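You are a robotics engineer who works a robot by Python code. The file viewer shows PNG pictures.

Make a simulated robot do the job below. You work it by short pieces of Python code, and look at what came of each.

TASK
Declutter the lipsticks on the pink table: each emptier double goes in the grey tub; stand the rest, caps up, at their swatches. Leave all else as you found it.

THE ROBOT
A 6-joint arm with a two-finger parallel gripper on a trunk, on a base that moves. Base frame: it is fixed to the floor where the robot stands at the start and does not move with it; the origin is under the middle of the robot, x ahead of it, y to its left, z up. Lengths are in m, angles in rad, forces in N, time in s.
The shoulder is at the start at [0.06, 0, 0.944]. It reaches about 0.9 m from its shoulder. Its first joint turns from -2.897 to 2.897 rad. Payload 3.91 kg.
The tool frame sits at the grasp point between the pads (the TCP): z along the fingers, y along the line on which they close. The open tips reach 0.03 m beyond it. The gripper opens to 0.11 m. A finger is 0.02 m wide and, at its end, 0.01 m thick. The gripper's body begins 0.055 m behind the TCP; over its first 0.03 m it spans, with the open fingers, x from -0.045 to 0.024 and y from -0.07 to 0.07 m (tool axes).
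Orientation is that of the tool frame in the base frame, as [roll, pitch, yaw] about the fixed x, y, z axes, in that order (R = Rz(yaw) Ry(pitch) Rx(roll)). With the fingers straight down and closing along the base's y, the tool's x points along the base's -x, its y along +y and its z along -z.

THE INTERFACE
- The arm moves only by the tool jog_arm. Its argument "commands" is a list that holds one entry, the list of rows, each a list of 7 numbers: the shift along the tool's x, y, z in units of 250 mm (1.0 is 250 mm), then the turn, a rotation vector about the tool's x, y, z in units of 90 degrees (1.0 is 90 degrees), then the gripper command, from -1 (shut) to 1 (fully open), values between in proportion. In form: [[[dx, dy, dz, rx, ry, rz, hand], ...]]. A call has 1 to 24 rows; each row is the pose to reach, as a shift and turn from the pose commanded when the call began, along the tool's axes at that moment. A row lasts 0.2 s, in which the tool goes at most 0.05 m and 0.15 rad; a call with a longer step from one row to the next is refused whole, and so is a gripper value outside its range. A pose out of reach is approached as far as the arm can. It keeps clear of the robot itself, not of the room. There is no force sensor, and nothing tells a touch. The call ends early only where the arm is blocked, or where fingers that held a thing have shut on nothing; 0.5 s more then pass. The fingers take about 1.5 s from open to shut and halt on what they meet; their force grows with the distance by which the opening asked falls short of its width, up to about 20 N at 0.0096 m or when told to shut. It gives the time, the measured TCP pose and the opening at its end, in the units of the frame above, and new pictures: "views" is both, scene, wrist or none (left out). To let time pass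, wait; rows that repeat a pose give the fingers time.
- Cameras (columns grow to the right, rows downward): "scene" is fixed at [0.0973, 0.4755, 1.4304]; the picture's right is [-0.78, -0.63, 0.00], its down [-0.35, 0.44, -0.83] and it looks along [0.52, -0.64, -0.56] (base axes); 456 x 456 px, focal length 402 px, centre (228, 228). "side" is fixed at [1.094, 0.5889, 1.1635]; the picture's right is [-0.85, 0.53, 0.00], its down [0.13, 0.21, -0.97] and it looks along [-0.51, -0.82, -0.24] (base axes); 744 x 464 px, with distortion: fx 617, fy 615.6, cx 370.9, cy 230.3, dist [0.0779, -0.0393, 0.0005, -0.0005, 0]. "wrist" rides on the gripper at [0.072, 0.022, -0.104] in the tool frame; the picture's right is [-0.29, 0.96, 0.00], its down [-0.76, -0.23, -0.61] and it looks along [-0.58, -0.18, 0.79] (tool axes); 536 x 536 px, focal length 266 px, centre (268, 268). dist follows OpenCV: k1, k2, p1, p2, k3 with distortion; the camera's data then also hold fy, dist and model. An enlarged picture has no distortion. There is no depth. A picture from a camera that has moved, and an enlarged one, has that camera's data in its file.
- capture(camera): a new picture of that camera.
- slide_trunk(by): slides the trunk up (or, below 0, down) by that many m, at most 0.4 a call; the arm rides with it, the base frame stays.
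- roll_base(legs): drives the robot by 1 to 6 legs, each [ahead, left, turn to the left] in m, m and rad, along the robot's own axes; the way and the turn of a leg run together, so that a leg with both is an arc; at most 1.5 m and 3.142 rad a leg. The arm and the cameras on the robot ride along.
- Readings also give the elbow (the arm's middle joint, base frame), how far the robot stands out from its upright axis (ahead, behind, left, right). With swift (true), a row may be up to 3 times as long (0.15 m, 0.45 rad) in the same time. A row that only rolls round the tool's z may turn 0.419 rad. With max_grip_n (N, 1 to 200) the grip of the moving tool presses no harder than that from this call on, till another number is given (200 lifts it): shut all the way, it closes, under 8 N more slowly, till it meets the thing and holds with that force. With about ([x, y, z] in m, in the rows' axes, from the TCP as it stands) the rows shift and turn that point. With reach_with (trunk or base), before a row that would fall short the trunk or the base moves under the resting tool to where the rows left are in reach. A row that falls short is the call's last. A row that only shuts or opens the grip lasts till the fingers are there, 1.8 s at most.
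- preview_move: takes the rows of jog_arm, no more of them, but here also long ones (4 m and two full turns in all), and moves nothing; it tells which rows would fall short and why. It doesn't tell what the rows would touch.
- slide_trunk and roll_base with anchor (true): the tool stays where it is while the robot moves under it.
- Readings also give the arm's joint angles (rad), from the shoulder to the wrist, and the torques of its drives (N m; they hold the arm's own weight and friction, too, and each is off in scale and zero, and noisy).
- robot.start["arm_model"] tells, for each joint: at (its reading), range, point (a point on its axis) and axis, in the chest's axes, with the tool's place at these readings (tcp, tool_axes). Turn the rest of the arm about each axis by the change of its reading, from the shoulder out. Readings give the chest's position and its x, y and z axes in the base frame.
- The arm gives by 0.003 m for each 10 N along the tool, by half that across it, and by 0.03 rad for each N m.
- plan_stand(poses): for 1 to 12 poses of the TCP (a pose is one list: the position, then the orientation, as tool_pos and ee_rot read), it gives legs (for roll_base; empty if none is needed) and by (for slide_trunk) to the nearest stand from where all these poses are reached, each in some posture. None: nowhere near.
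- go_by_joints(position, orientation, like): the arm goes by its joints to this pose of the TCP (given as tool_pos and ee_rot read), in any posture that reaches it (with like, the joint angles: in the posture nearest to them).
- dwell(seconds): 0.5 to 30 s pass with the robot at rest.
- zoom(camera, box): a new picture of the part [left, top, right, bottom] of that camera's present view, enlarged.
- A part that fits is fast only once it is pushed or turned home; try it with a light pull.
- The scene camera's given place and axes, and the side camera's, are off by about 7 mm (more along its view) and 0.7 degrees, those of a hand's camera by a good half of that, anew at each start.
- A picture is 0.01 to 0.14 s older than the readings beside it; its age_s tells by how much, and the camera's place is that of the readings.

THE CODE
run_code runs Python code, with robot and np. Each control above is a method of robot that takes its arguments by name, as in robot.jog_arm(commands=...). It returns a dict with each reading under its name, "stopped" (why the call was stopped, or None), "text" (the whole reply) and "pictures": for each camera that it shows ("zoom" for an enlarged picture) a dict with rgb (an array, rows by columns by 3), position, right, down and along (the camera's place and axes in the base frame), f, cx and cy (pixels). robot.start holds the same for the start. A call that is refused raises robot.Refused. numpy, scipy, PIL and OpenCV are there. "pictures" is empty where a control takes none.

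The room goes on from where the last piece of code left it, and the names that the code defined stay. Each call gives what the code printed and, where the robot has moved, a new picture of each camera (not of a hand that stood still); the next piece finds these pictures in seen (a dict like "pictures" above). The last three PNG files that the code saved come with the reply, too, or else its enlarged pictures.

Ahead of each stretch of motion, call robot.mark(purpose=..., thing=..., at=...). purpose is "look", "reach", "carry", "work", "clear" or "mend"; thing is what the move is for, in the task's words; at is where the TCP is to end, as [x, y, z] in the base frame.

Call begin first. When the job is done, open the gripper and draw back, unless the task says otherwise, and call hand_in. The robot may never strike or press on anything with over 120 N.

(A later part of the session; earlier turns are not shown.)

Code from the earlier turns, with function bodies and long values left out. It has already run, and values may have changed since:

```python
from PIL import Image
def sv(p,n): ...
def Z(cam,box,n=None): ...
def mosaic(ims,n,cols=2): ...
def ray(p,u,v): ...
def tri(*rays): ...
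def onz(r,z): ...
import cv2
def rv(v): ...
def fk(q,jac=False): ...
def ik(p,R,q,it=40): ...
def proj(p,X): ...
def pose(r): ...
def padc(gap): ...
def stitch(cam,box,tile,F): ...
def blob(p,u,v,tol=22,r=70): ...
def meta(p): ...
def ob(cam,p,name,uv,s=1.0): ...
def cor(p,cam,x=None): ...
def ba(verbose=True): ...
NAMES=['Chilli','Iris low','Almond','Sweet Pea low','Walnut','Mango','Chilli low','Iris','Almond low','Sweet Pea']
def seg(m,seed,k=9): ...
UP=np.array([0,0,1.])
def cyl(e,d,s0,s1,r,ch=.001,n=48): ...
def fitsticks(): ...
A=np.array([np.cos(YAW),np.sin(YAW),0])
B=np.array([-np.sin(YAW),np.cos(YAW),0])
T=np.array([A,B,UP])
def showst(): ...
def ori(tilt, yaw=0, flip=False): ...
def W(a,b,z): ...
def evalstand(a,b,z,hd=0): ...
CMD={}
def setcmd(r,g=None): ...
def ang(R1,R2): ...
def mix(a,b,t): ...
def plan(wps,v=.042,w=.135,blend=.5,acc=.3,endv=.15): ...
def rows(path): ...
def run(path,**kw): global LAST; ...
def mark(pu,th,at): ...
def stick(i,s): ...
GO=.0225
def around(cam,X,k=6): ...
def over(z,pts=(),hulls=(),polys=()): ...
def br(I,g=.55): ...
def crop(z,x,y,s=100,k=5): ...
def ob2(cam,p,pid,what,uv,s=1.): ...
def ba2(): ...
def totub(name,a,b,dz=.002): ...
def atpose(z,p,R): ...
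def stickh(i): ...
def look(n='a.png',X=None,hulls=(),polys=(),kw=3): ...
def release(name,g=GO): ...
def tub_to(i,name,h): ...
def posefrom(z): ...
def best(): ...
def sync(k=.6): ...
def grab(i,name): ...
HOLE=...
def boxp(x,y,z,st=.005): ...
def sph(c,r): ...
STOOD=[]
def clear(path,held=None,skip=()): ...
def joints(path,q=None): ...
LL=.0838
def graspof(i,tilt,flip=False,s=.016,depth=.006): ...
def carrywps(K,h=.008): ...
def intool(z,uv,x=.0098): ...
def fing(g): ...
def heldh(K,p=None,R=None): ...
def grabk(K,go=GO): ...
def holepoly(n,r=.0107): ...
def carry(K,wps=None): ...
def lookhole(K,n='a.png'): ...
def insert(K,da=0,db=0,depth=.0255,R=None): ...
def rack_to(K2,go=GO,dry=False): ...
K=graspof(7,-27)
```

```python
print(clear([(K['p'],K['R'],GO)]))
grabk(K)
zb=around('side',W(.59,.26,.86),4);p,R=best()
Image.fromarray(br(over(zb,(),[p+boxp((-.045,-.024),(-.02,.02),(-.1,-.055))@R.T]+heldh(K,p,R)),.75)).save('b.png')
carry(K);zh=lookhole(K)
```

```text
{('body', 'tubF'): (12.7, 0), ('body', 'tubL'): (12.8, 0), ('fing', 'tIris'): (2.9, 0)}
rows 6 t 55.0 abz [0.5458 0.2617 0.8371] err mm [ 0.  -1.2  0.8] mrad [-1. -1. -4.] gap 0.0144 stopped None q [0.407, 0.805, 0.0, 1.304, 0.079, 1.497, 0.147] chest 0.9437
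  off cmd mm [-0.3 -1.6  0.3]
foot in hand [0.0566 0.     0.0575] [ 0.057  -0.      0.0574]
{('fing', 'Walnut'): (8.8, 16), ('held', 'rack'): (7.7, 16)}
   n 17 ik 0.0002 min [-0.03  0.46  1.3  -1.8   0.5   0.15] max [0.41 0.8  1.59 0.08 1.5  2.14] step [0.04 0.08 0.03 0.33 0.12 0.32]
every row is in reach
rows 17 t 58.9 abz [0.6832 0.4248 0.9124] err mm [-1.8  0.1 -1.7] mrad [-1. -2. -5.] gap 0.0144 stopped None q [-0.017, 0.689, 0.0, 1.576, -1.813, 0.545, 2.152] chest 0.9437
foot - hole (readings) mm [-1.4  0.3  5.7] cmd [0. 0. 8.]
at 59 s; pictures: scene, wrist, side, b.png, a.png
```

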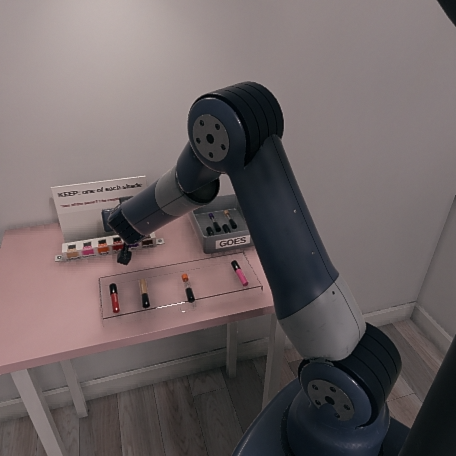

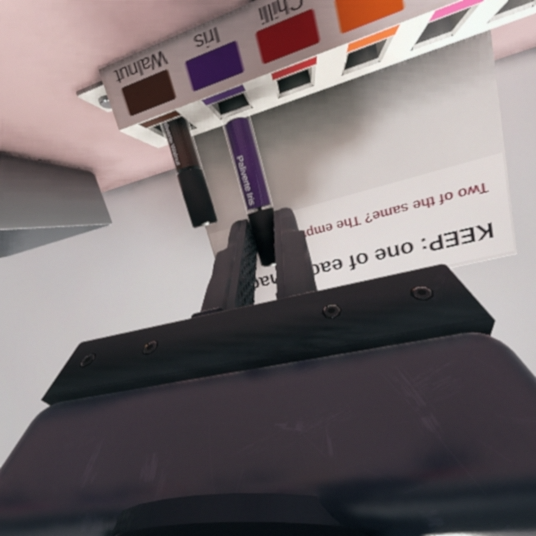

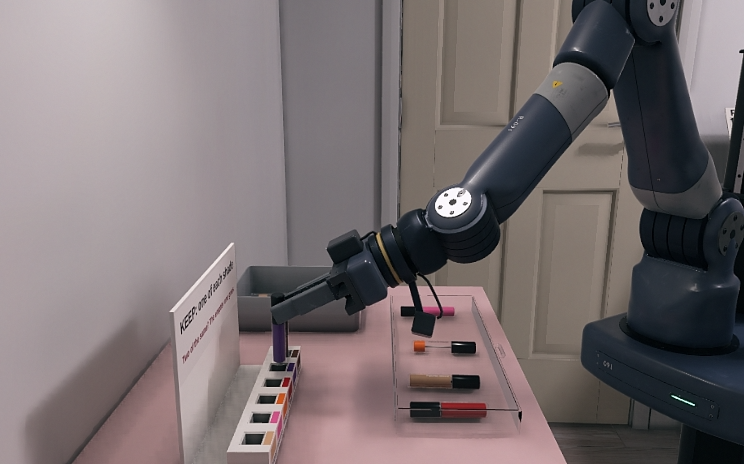

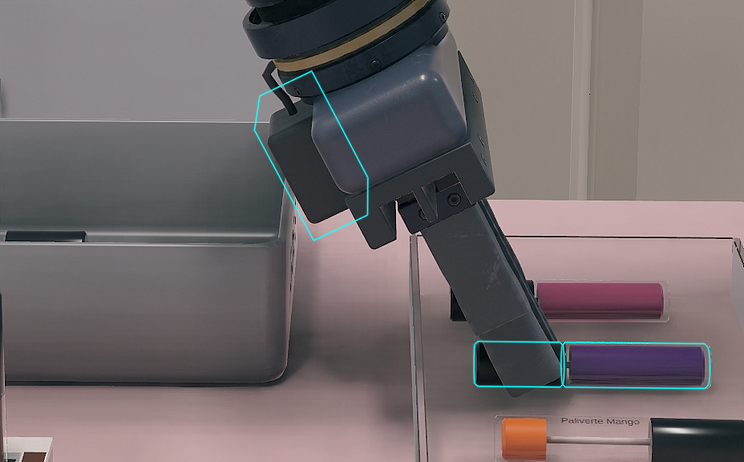

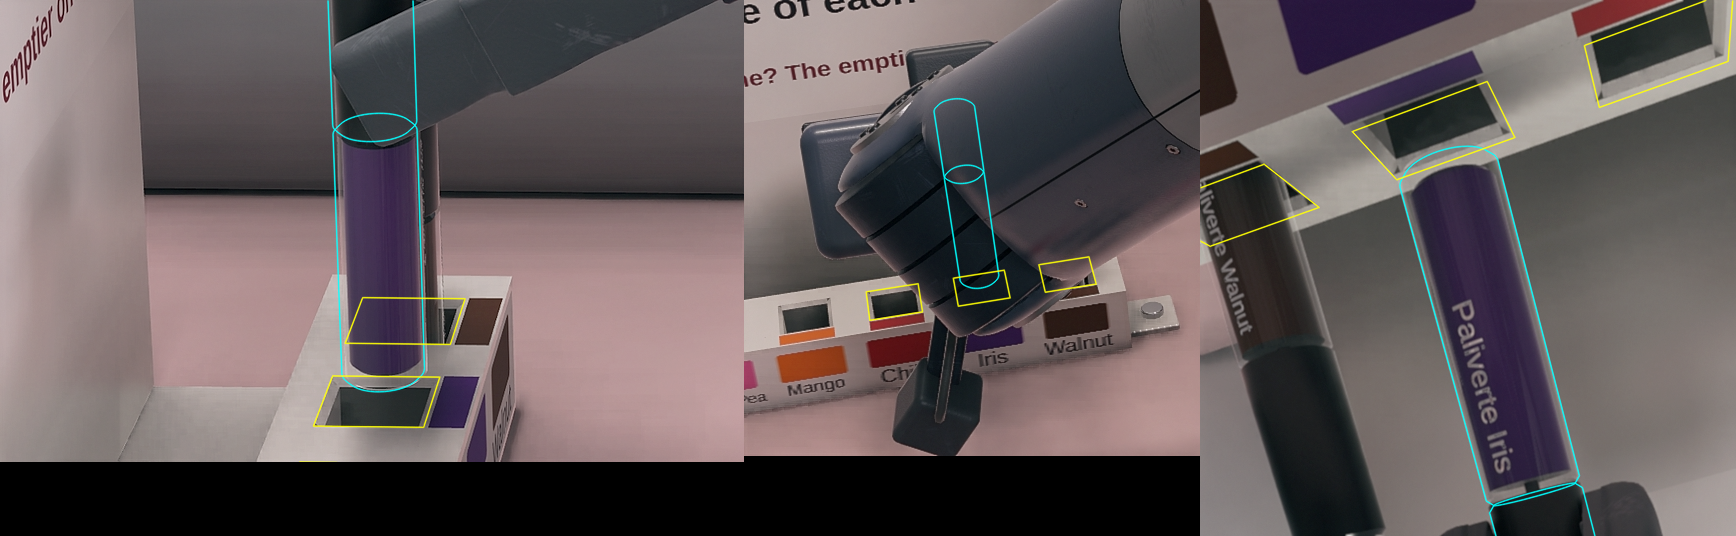

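```python
insert(K,.0014,-.0002,.0245);zh=lookhole(K)
```

```text
rows 6 t 60.3 abz [0.6863 0.4235 0.882 ] err mm [-0.2 -0.9  0.4] mrad [ 1. -1.  0.] gap 0.0144 stopped None q [-0.012, 0.757, 0.0, 1.578, -1.927, 0.564, 2.283] chest 0.9437
foot - hole (readings) mm [  1.8  -0.8 -24.1] cmd [  1.4  -0.2 -24.5]
at 60 s; pictures: scene, wrist, side, a.png
```

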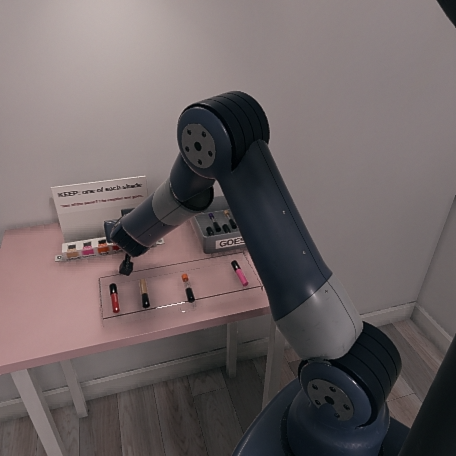

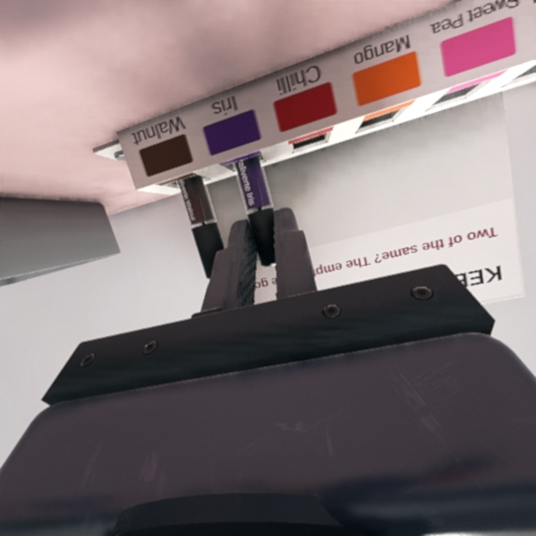

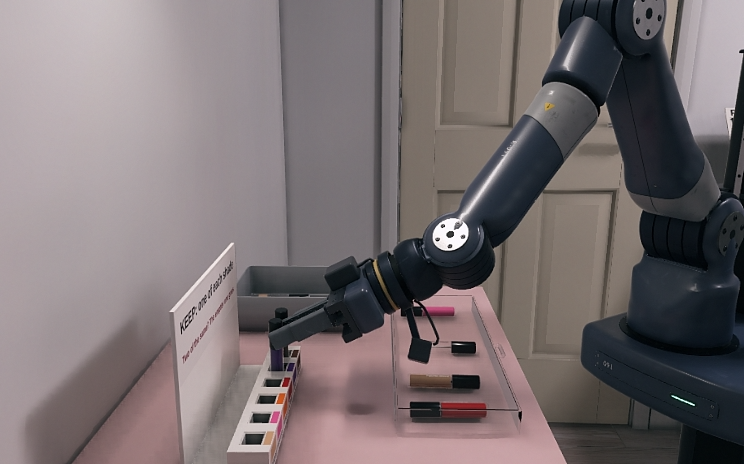

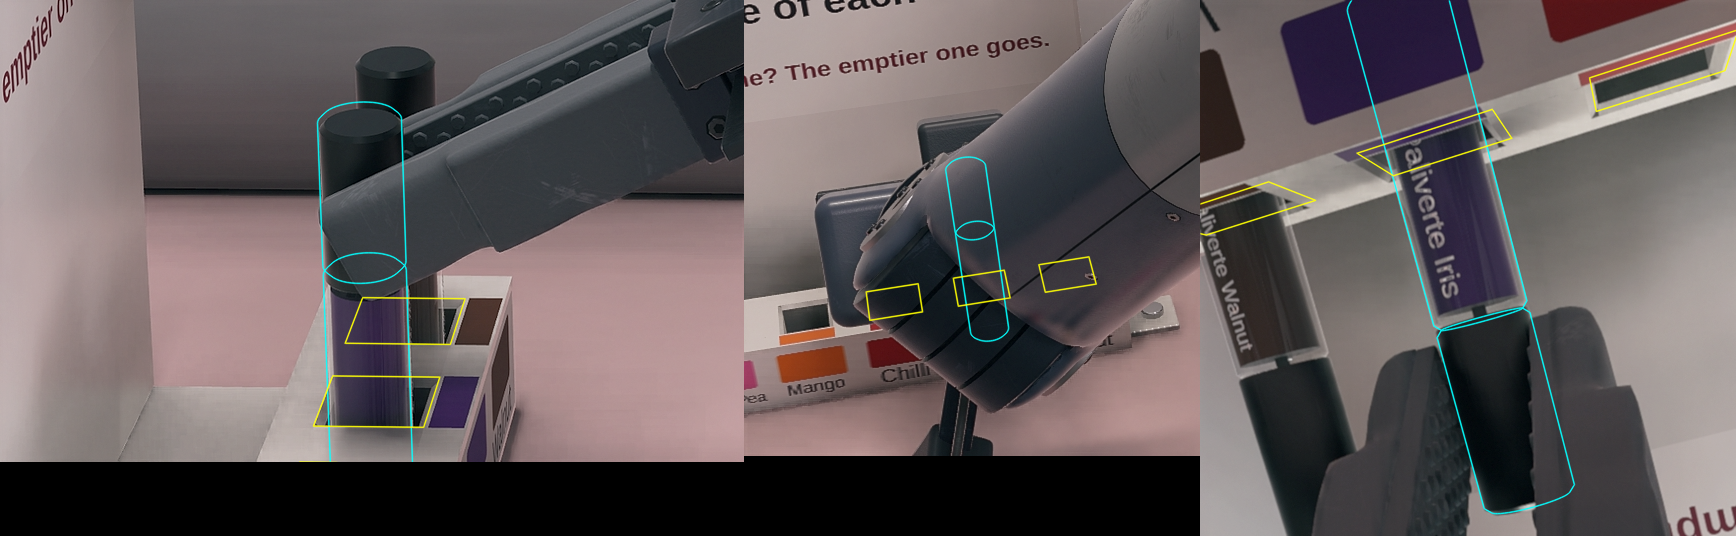

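```python
def rack_to(K2,go=GO,dry=False,h=.024):
    p,R=CMD['p'],CMD['R']
    pa=plan([(p-R[:,2]*.05+UP*.012,R,CMD['g'],(.5,.25)),(K2['p']+UP*.085,K2['R'],go,(.4,.75)),(K2['p']+UP*h,K2['R'],go)],v=.04,w=.125,endv=.08)
    print(clear(pa));joints(pa);print(robot.preview_move(commands=[rows(pa[:24])])['text'])
    if dry: return
    mark('reach',K2['name']+' lipstick',K2['p']);run(pa);sync(.3)
release('Iris lipstick',.025);STOOD.append('Iris')
K=graspof(0,-27,s=.017,depth=.0055);K['p']=K['p']-B*.0004
rack_to(K,.0215,h=.028);zz=look()
print(clear([(K['p'],K['R'],.0215)]))
```

```text
rows 1 t 60.9 abz [0.6866 0.4233 0.8823] err mm [ 0.1 -1.1  0.7] mrad [-0. -1. -1.] gap 0.0246 stopped None q [-0.012, 0.757, 0.0, 1.576, -1.925, 0.562, 2.278] chest 0.9437
{('fing', 'Walnut'): (3.9, 0), ('fing', 'Iris'): (3.3, 0), ('fing', 'trayL'): (7.0, 17), ('fing', 'tChilli'): (14.6, 17)}
   n 18 ik 0.0002 min [-0.07  0.56  0.85 -1.92  0.52  0.51] max [0.03 0.98 1.65 0.23 1.73 2.28] step [0.02 0.07 0.08 0.35 0.13 0.34]
every row is in reach
rows 18 t 65.0 abz [0.5494 0.4837 0.8644] err mm [-0.1  0.1 -0.4] mrad [ 2. -1. -1.] gap 0.0215 stopped None q [0.035, 0.976, 0.0, 0.883, 0.236, 1.691, 0.506] chest 0.9437
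  off cmd mm [-0.1  0.3 -1. ]
{('fing', 'trayB'): (13.2, 0), ('fing', 'trayL'): (2.1, 0), ('fing', 'tChilli'): (1.7, 0)}
at 65 s; pictures: scene, wrist, side, a.png
```

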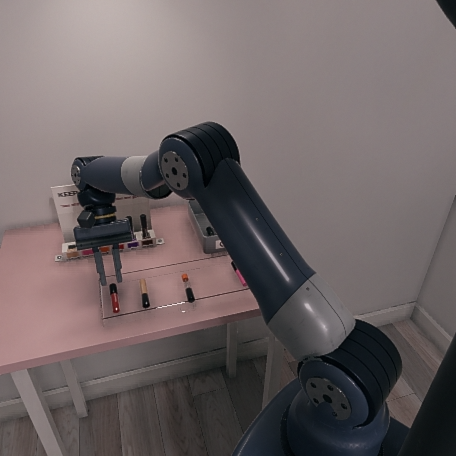

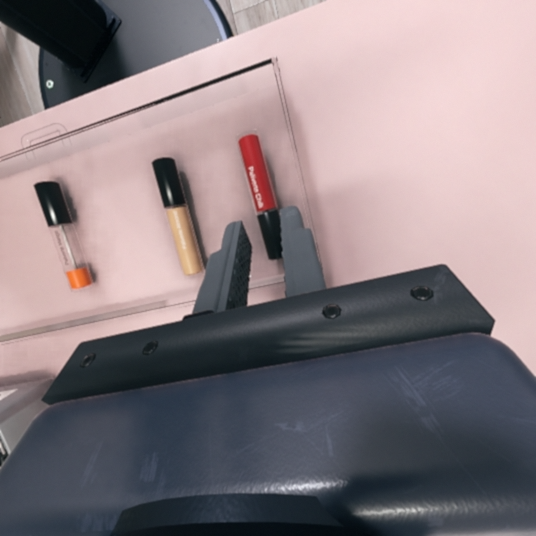

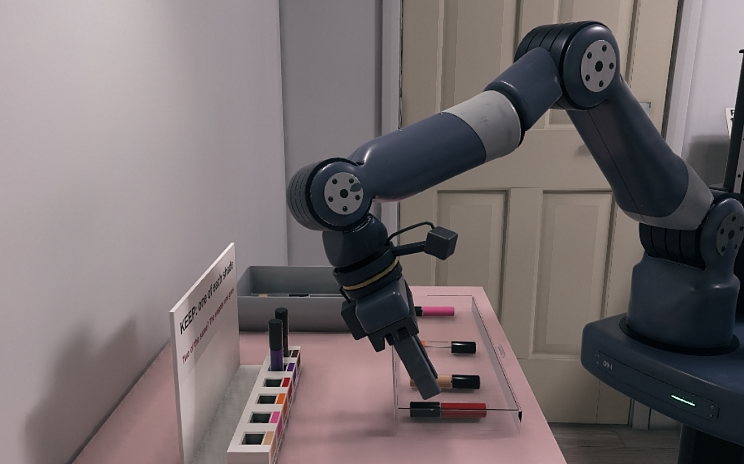

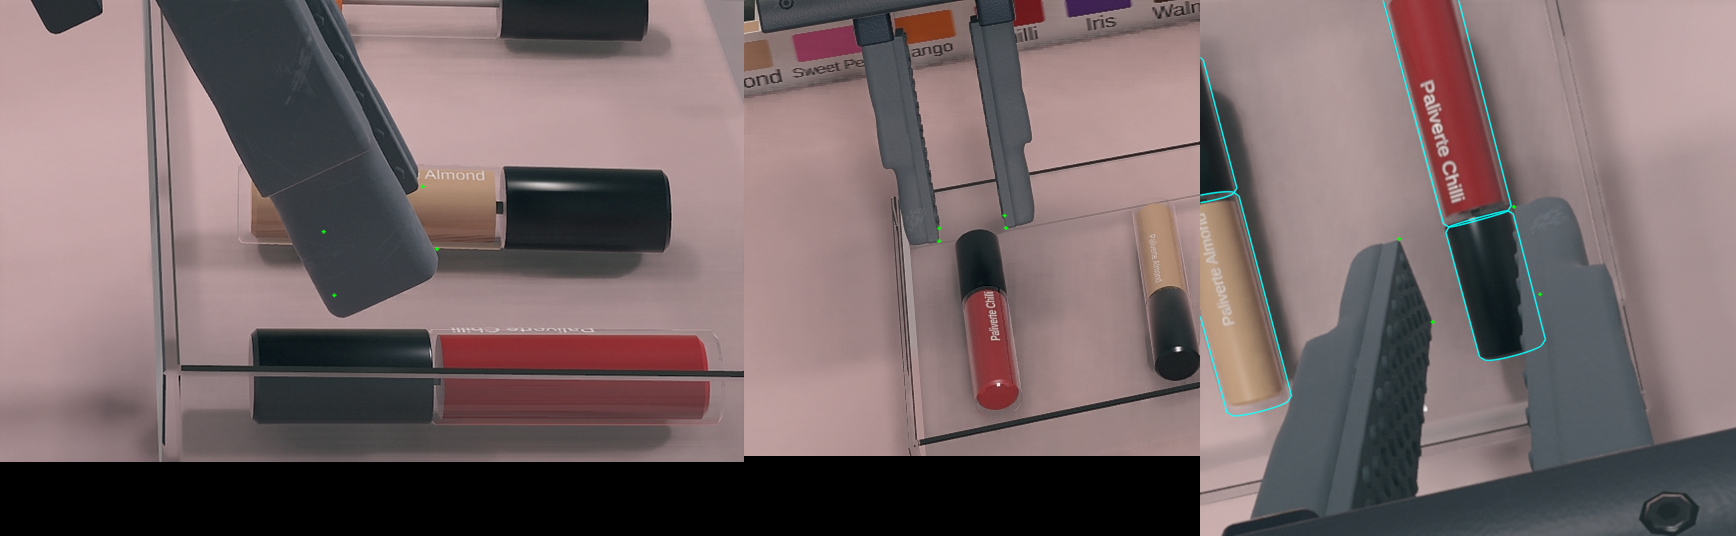

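```python
grabk(K,.0215);zz=look('b.png',hulls=heldh(K))
carry(K);zh=lookhole(K)
```

```text
rows 6 t 66.7 abz [0.5502 0.4842 0.8384] err mm [0.6 0.6 1.6] mrad [ 1. -1. -1.] gap 0.0145 stopped None q [0.033, 1.012, 0.0, 0.901, 0.234, 1.641, 0.494] chest 0.9437
  off cmd mm [0.7 0.5 1.2]
foot in hand [0.0556 0.     0.0586] [0.0556 0.     0.0572]
{('fing', 'trayL'): (4.8, 0), ('held', 'trayB'): (13.6, 0), ('held', 'trayL'): (15.2, 0), ('fing', 'Iris'): (8.7, 16), ('held', 'rack'): (8.7, 16)}
   n 17 ik 0.0002 min [-0.1   0.58  0.9  -1.69  0.56  0.49] max [0.03 1.01 1.51 0.23 1.64 2.06] step [0.01 0.08 0.06 0.29 0.11 0.27]
every row is in reach
rows 17 t 70.4 abz [0.6842 0.461  0.9146] err mm [0.5 0.2 0.9] mrad [-0.  1. -3.] gap 0.0145 stopped None q [-0.08, 0.73, 0.0, 1.492, -1.689, 0.583, 2.053] chest 0.9437
foot - hole (readings) mm [0.4 0.4 8. ] cmd [ 0. -0.  8.]
at 70 s; pictures: scene, wrist, side, b.png, a.png
```

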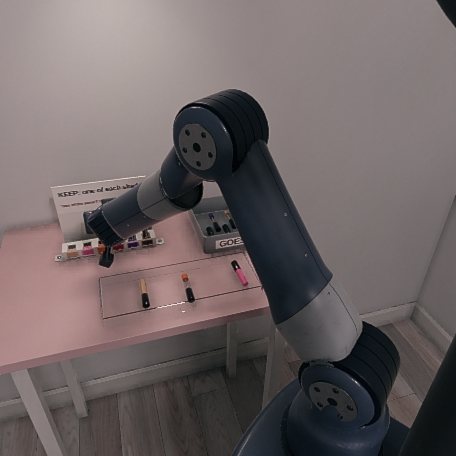

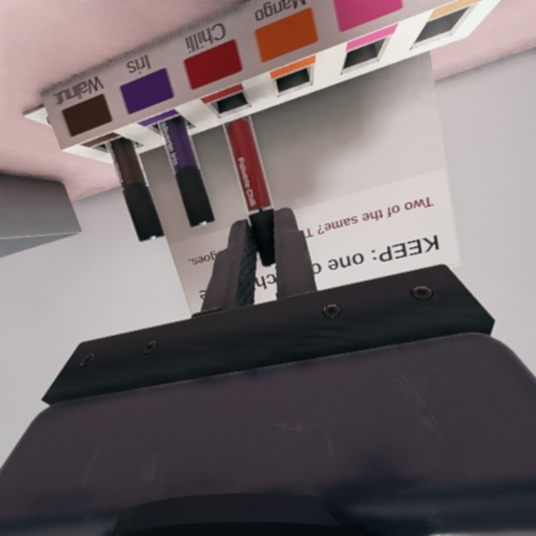

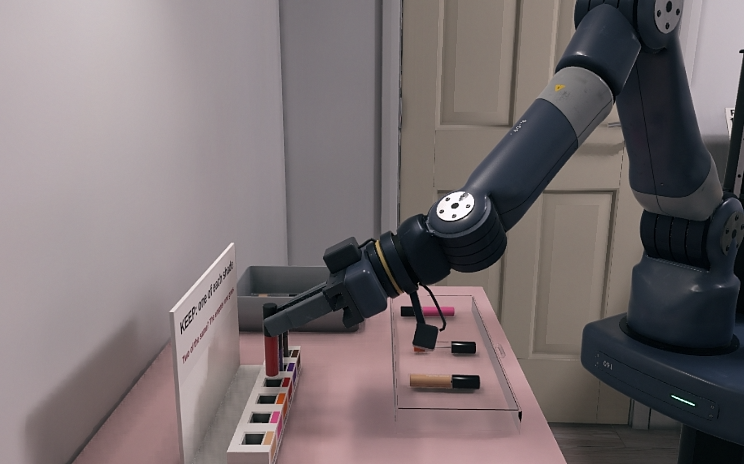

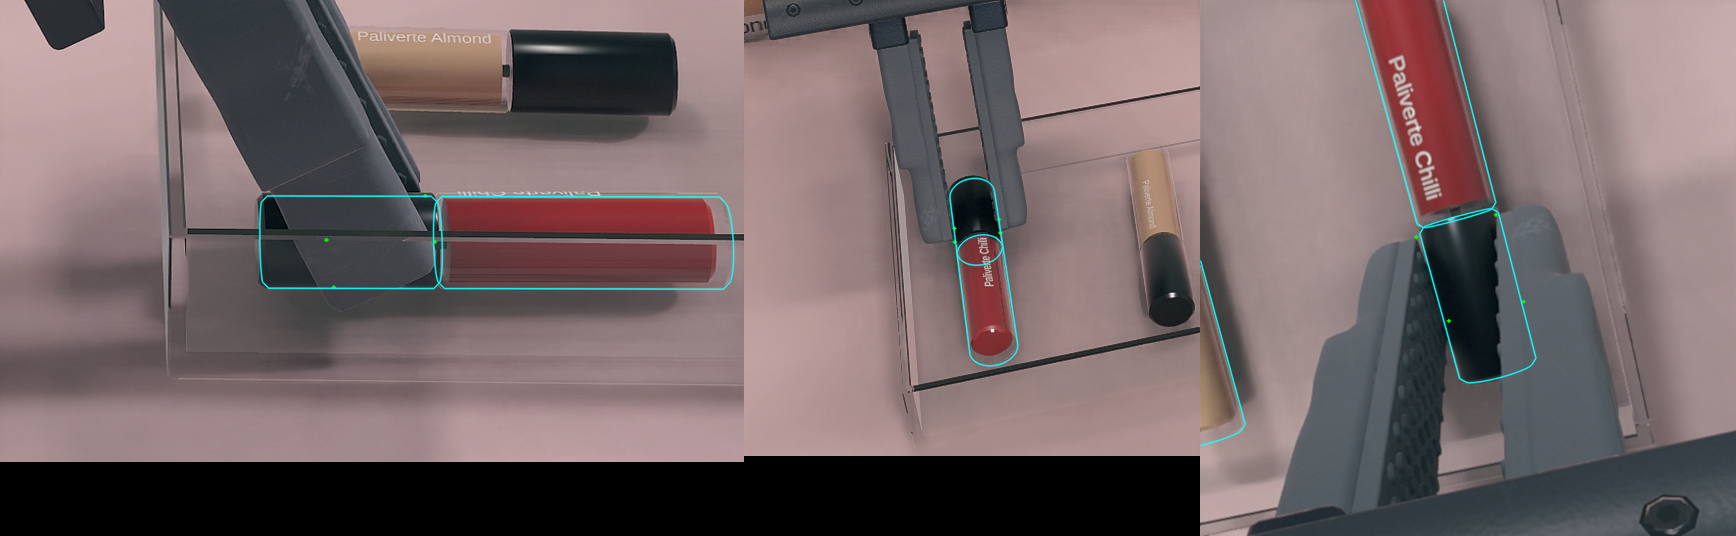

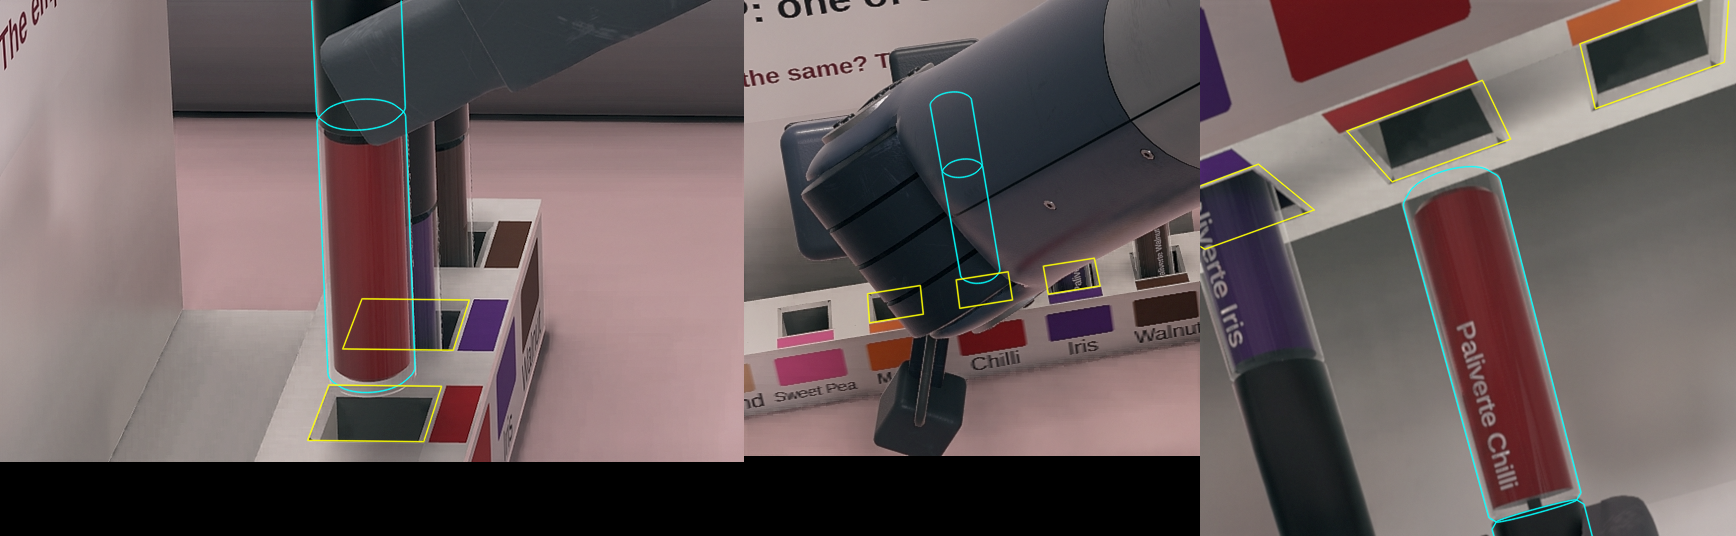

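```python
def isdown(K):
    p,R=best();e=T@(p+R@K['foot']-HOLE[K['name']]);assert e[2]<-.022 and np.abs(e[:2]).max()<.003 and LAST['finger_gap']>.012,e
def handpic(): return cv2.GaussianBlur(np.asarray(robot.capture(camera='wrist')['pictures']['wrist']['rgb'],np.uint8),(3,3),0)
def capline():
    # how far the cap's free end is from the hand camera's picture top: it moves if the lipstick slips
    z=around('side',CMD['p']+CMD['R']@K['G']);c=cor(z,'side');p,R=best()
    u,v=proj(c,p+R@(K['foot']-K['d']*(LL+.009)))[0];a=z['rgb'][int(v)-2:int(v)+3,int(u)-30:int(u)-20].mean()
    u,v=proj(c,p+R@(K['foot']-K['d']*(LL-.005)))[0];b=z['rgb'][int(v)-2:int(v)+3,int(u)-30:int(u)-20].mean()
    print('above cap',a,'cap',b);return a>b+12
insert(K,0,0,.025);zh=lookhole(K,'b.png');isdown(K);assert capline()
release('Chilli lipstick',.025);STOOD.append('Chilli')
K=graspof(9,-26,s=.017,depth=.0058);K['p']=K['p']+B*.0005
print(clear([(K['p'],K['R'],GO)]))
rack_to(K,GO,h=.028);zz=look()
```

```text
rows 6 t 71.9 abz [0.6831 0.4623 0.8806] err mm [-0.6  1.6 -0.1] mrad [-0.  2.  0.] gap 0.0145 stopped None q [-0.082, 0.792, 0.0, 1.506, -1.801, 0.597, 2.189] chest 0.9437
foot - hole (readings) mm [ -0.1   1.8 -25.7] cmd [ -0.   0. -25.]
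above cap 52.54666666666667 cap 26.19333333333333
rows 1 t 72.5 abz [0.6832 0.4621 0.8808] err mm [-0.5  1.4  0.1] mrad [-2.  2. -1.] gap 0.0244 stopped None q [-0.082, 0.792, 0.0, 1.506, -1.799, 0.597, 2.185] chest 0.9437
{('body', 'tubF'): (10.8, 0), ('fing', 'trayB'): (11.3, 0), ('fing', 'trayR'): (3.7, 0), ('fing', 'tSweet Pea'): (1.1, 0)}
{('fing', 'Iris'): (4.1, 0), ('fing', 'Chilli'): (3.5, 0), ('fing', 'trayR'): (7.5, 16), ('fing', 'tSweet Pea'): (14.3, 16)}
   n 17 ik 0.0002 min [-0.12  0.47  1.28 -1.8   0.5   0.03] max [0.52 0.79 1.64 0.03 1.59 2.18] step [0.06 0.09 0.05 0.35 0.14 0.36]
every row is in reach
rows 17 t 76.2 abz [0.5499 0.1984 0.8623] err mm [-1.5 -2.6 -2.3] mrad [-1.  3. -1.] gap 0.0217 stopped None q [0.525, 0.754, 0.0, 1.3, 0.014, 1.545, 0.031] chest 0.9437
  off cmd mm [-1.1 -2.2 -2.4]
at 76 s; pictures: scene, wrist, side, b.png, a.png
```

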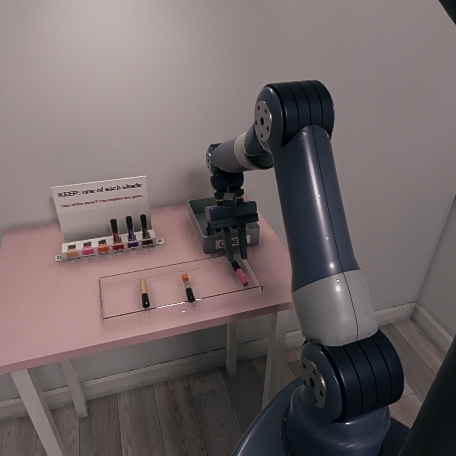

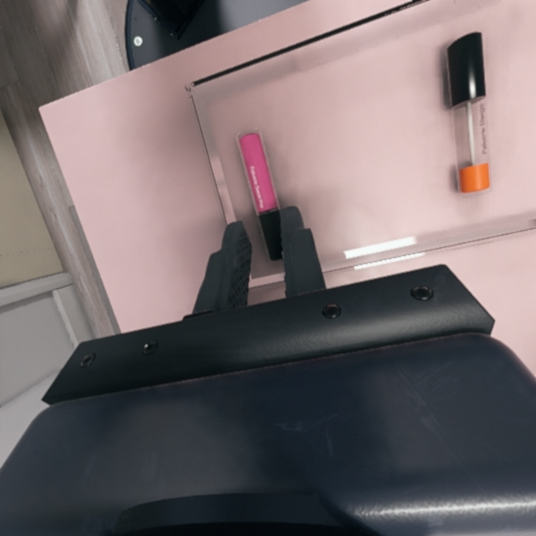

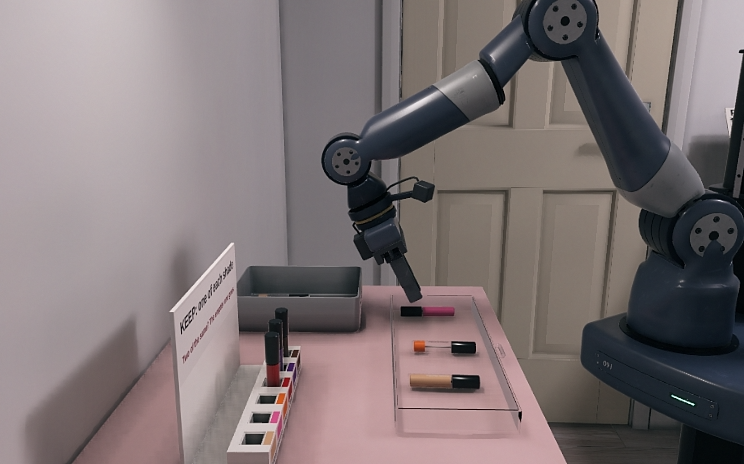

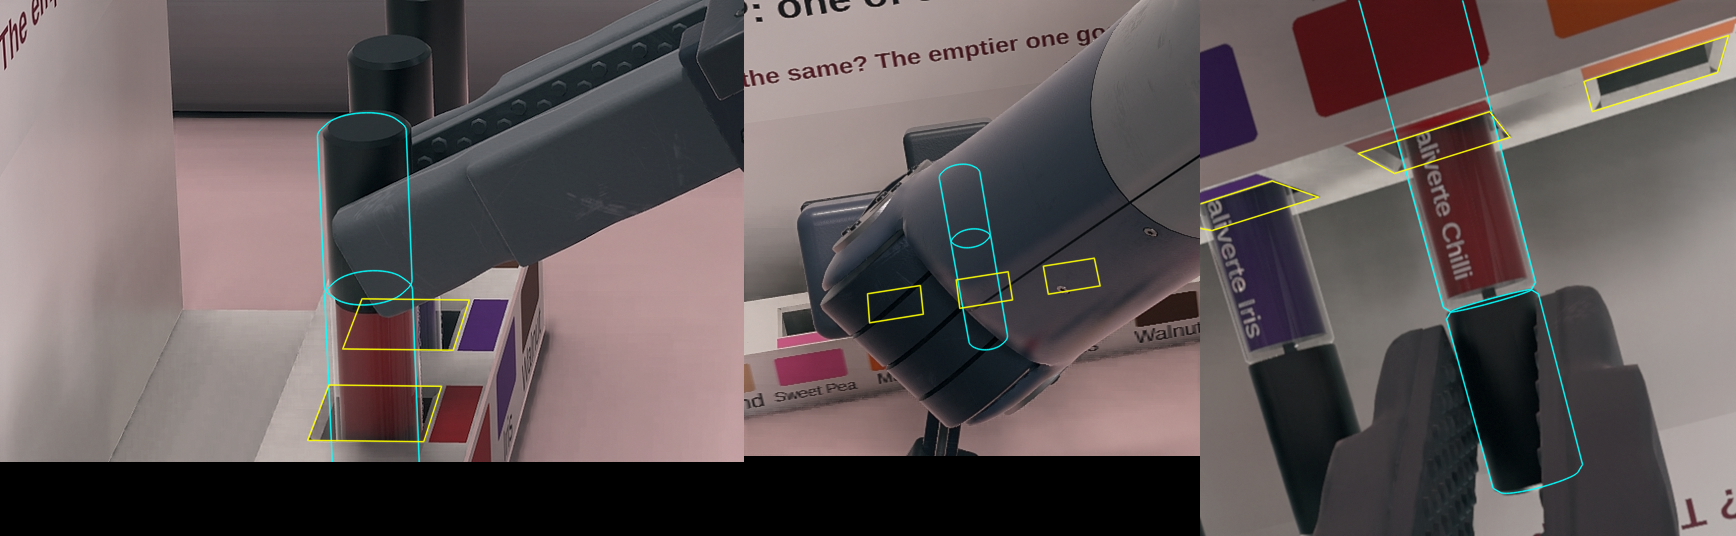

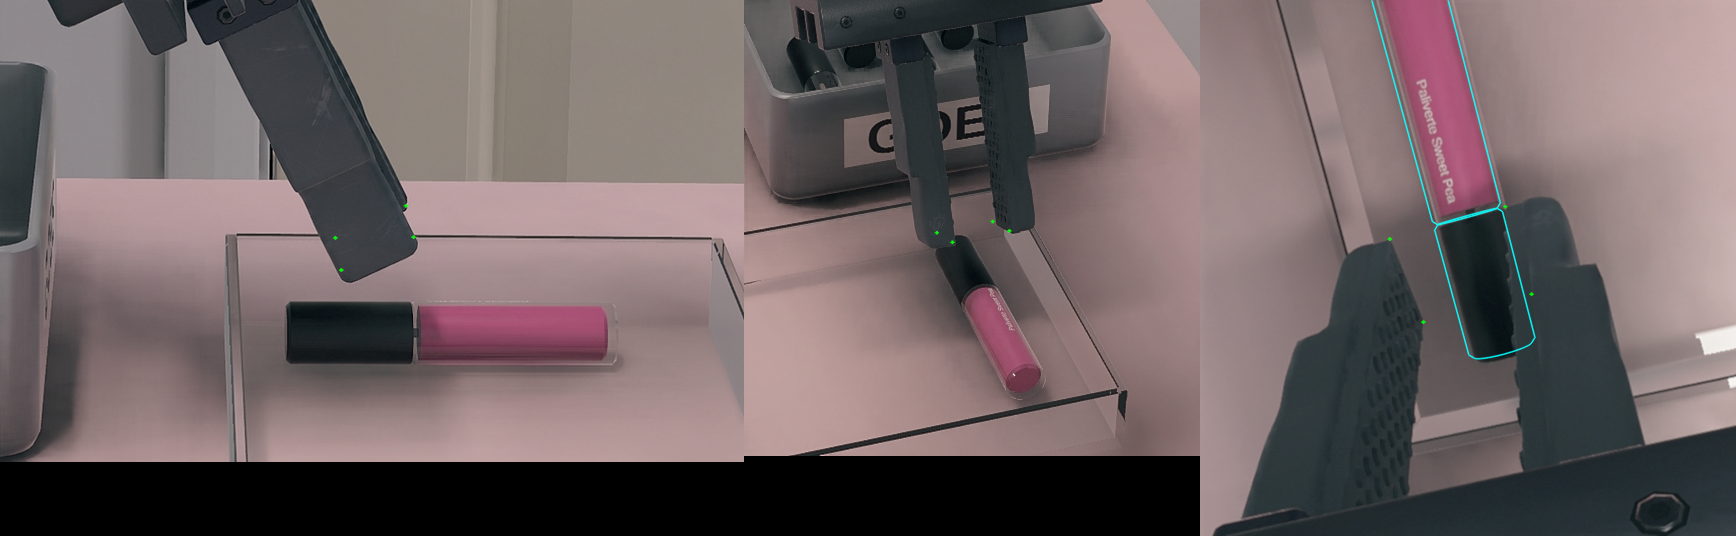

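```python
grabk(K);zz=look('b.png',hulls=heldh(K))
carry(K);zh=lookhole(K)
```

```text
rows 6 t 77.9 abz [0.5511 0.2    0.8386] err mm [-0.3 -1.   2. ] mrad [-3.  3. -1.] gap 0.0144 stopped None q [0.522, 0.796, 0.0, 1.314, 0.016, 1.487, 0.035] chest 0.9437
  off cmd mm [-0.2 -0.6  1. ]
foot in hand [0.0559 0.     0.057 ] [ 0.0567 -0.      0.0561]
{('fing', 'trayR'): (6.9, 0), ('held', 'trayB'): (11.9, 0), ('held', 'rack'): (7.8, 16)}
   n 17 ik 0.0002 min [-0.21  0.49  1.31 -1.54  0.67  0.03] max [0.52 0.84 1.47 0.02 1.49 1.94] step [0.08 0.08 0.04 0.22 0.11 0.21]
every row is in reach
rows 17 t 81.8 abz [0.6813 0.5344 0.913 ] err mm [-2.5  1.5  0.2] mrad [ 4. -2.  2.] gap 0.0144 stopped None q [-0.195, 0.833, 0.0, 1.314, -1.545, 0.679, 1.946] chest 0.9437
foot - hole (readings) mm [-1.7  1.1  8.3] cmd [0. 0. 8.]
at 82 s; pictures: scene, wrist, side, b.png, a.png
```

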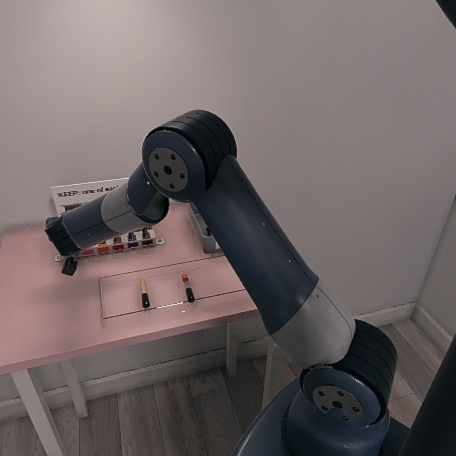

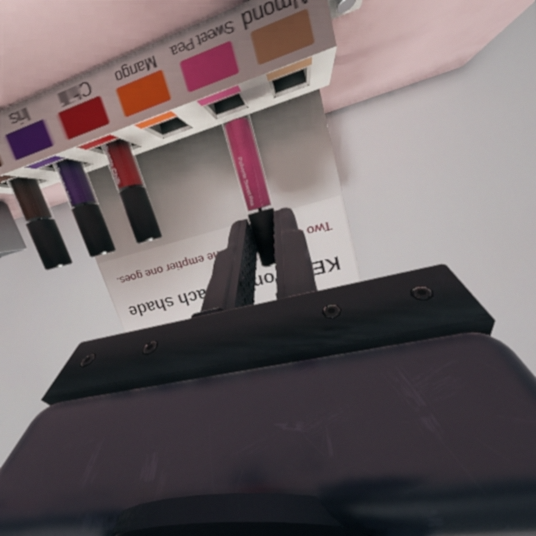

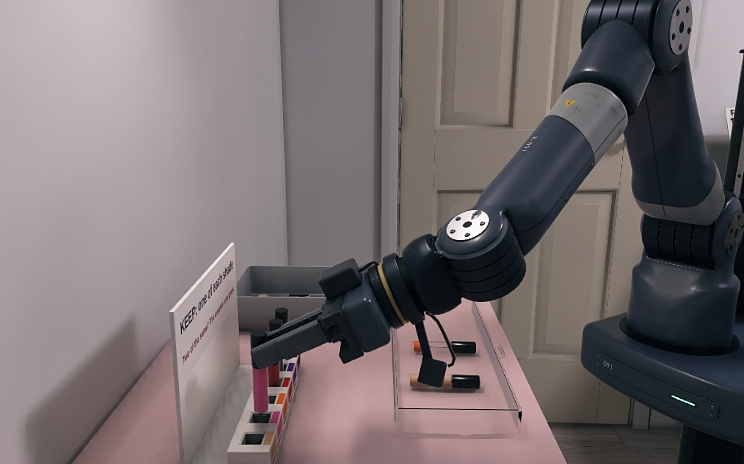

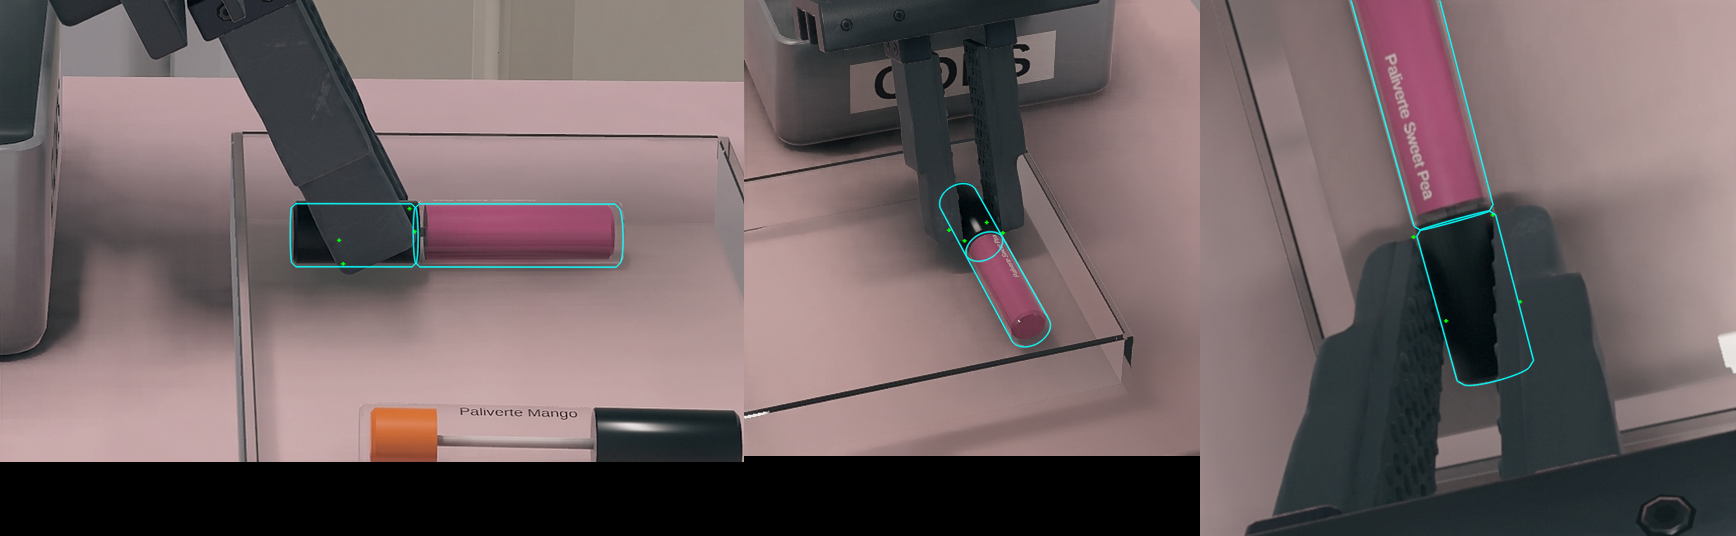

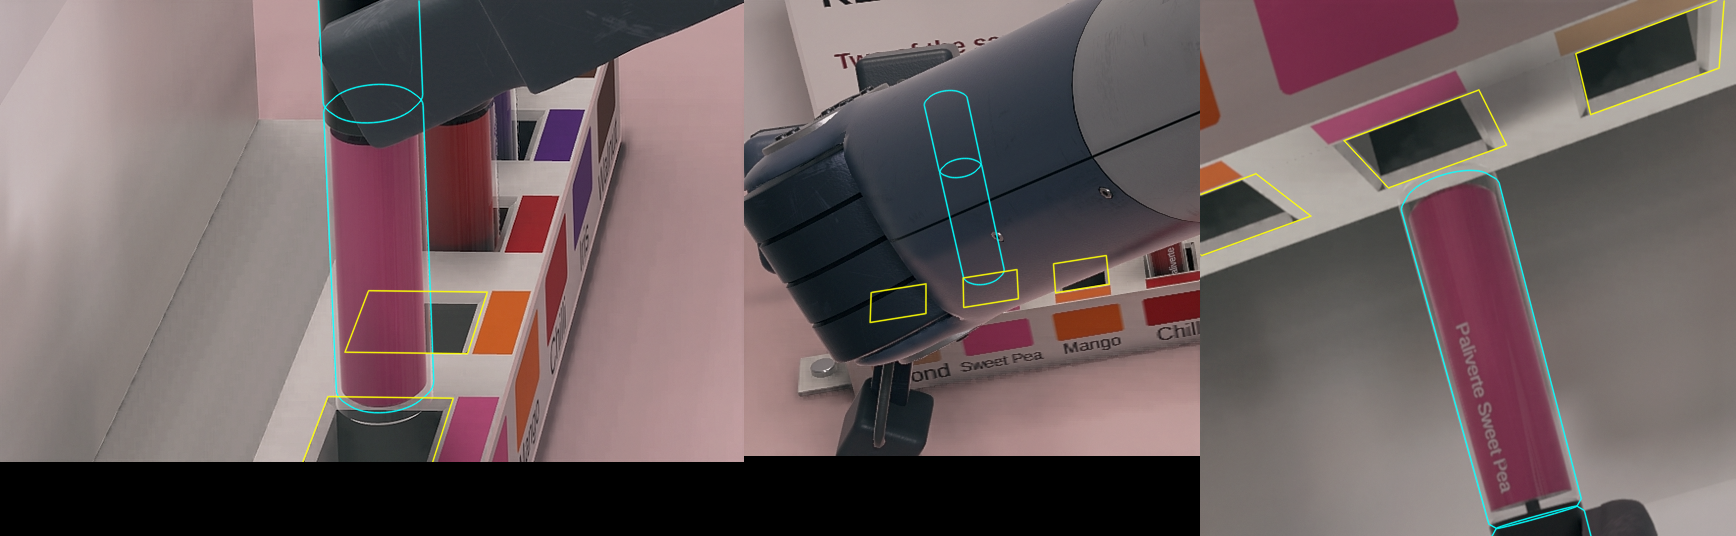

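```python
insert(K,.0008,-.0015,.0245);zh=lookhole(K)
# the last two: grip leaning toward the wall, then half a turn about the fingers' axis brings the cap up
def flippath(K,sgn,h=.008,n=19):
    H=HOLE[K['name']];Rp=ori(90-K['tilt'],0,not K['flip']);K['Rp']=Rp
    e=H+UP*h-Rp@K['foot'];Ge=e+Rp@K['G'];G0=CMD['p']+CMD['R']@K['G']
    Rb=Rp@rv([0,0,-sgn*np.pi])
    from scipy.interpolate import PchipInterpolator
    n=28;k=np.arange(1,n+1)
    w=np.array([0,0,.35,.7]+[1]*20+[.75,.4,.12,0]);u=np.cumsum(w)/w.sum()
    g0=T@G0;ge=T@Ge
    za=PchipInterpolator([0,1,3,8,14,22,27,28],[g0[2],g0[2]+.01,g0[2]+.045,ge[2]+.015,ge[2]+.03,ge[2]+.027,ge[2]+.0015,ge[2]])(k)
    aa=PchipInterpolator([0,2,8,20,24,27,28],[g0[0],g0[0],g0[0]+.035,ge[0]-.06,ge[0]-.02,ge[0]-.0005,ge[0]])(k)
    bb=PchipInterpolator([0,2,22,28],[g0[1],g0[1],ge[1],ge[1]])(k)
    out=[]
    for j in range(n):
        R=mix((G0,CMD['R'],0),(G0,Rb,0),u[j])[1]@rv([0,0,sgn*np.pi*u[j]])
        out.append((W(aa[j],bb[j],za[j])-R@K['G'],R,0))
    print('   max turn',max(ang(a[1],b[1]) for a,b in zip(out,out[1:])))
    return out
save=dict(CMD);STOOD.append('Sweet Pea')
q=np.array(LAST['joint angles'])
for i,t,fl,sg in((5,40,False,-1),(2,40,True,1)):
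    K_=graspof(i,t,fl,s=.018);p,R=CMD['p'],CMD['R']
    pa=plan([(p-R[:,2]*.05+UP*.012,R,.025,(.5,.25)),(K_['p']+UP*.085,K_['R'],GO,(.4,.75)),(K_['p'],K_['R'],GO)])
    print(NAMES[i],'reach',clear(pa));q=joints(pa,q)
    CMD.update(p=K_['p'],R=K_['R'],g=0);pa=flippath(K_,sg);pa.append((pa[-1][0]-UP*.033,pa[-1][1],.025))
    print('  carry',clear(pa,K_['pts'],skip=['t'+NAMES[i]]));q=joints(pa,q);CMD.update(p=pa[-1][0],R=pa[-1][1])
CMD.update(save)
```

```text
rows 6 t 83.3 abz [0.6849 0.5317 0.8807] err mm [0.2 0.4 0.4] mrad [0. 0. 3.] gap 0.0144 stopped None q [-0.188, 0.888, 0.0, 1.325, -1.63, 0.674, 2.047] chest 0.9437
foot - hole (readings) mm [  1.3  -1.8 -24.1] cmd [  0.8  -1.5 -24.5]
Mango reach {('fing', 'Sweet Pea'): (0.0, 0), ('fing', 'tMango'): (1.3, 11), ('fing', 'trayF'): (10.2, 11)}
   n 12 ik 0.0002 min [-0.24  0.24  1.32 -1.63  0.41  1.68] max [-0.07  0.89  2.2  -1.17  0.71  2.18] step [0.04 0.1  0.12 0.2  0.06 0.22]
   max turn 0.14179714996460988
  carry {('held', 'trayF'): (15.1, 0), ('held', 'Sweet Pea'): (13.4, 23), ('fing', 'Chilli'): (4.1, 28), ('fing', 'Sweet Pea'): (4.1, 28), ('held', 'rack'): (0.0, 28)}
   n 29 ik 0.0002 min [-0.18  0.19  1.28 -1.63  0.41 -1.74] max [-0.07  0.81  2.2  -0.93  0.68  2.18] step [0.02 0.06 0.05 0.16 0.04 0.23]
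Almond reach {('fing', 'Chilli'): (8.6, 0), ('fing', 'Sweet Pea'): (8.6, 0), ('fing', 'tAlmond'): (1.1, 9)}
   n 10 ik 0.0002 min [-0.28  0.38  1.31 -1.29  0.55 -1.64] max [-0.1   0.81  1.97 -0.98  0.65 -1.15] step [0.03 0.09 0.12 0.12 0.04 0.16]
   max turn 0.14007544296762114
  carry {('held', 'trayB'): (13.3, 0), ('held', 'Sweet Pea'): (13.4, 23), ('fing', 'Sweet Pea'): (4.0, 28), ('held', 'rack'): (0.0, 28)}
   n 29 ik 0.0002 min [-0.28  0.35  1.07 -1.29  0.55 -1.34] max [-0.2   0.93  1.97 -0.89  0.79  1.44] step [0.01 0.05 0.05 0.08 0.04 0.15]
at 83 s; pictures: scene, wrist, side, a.png
```

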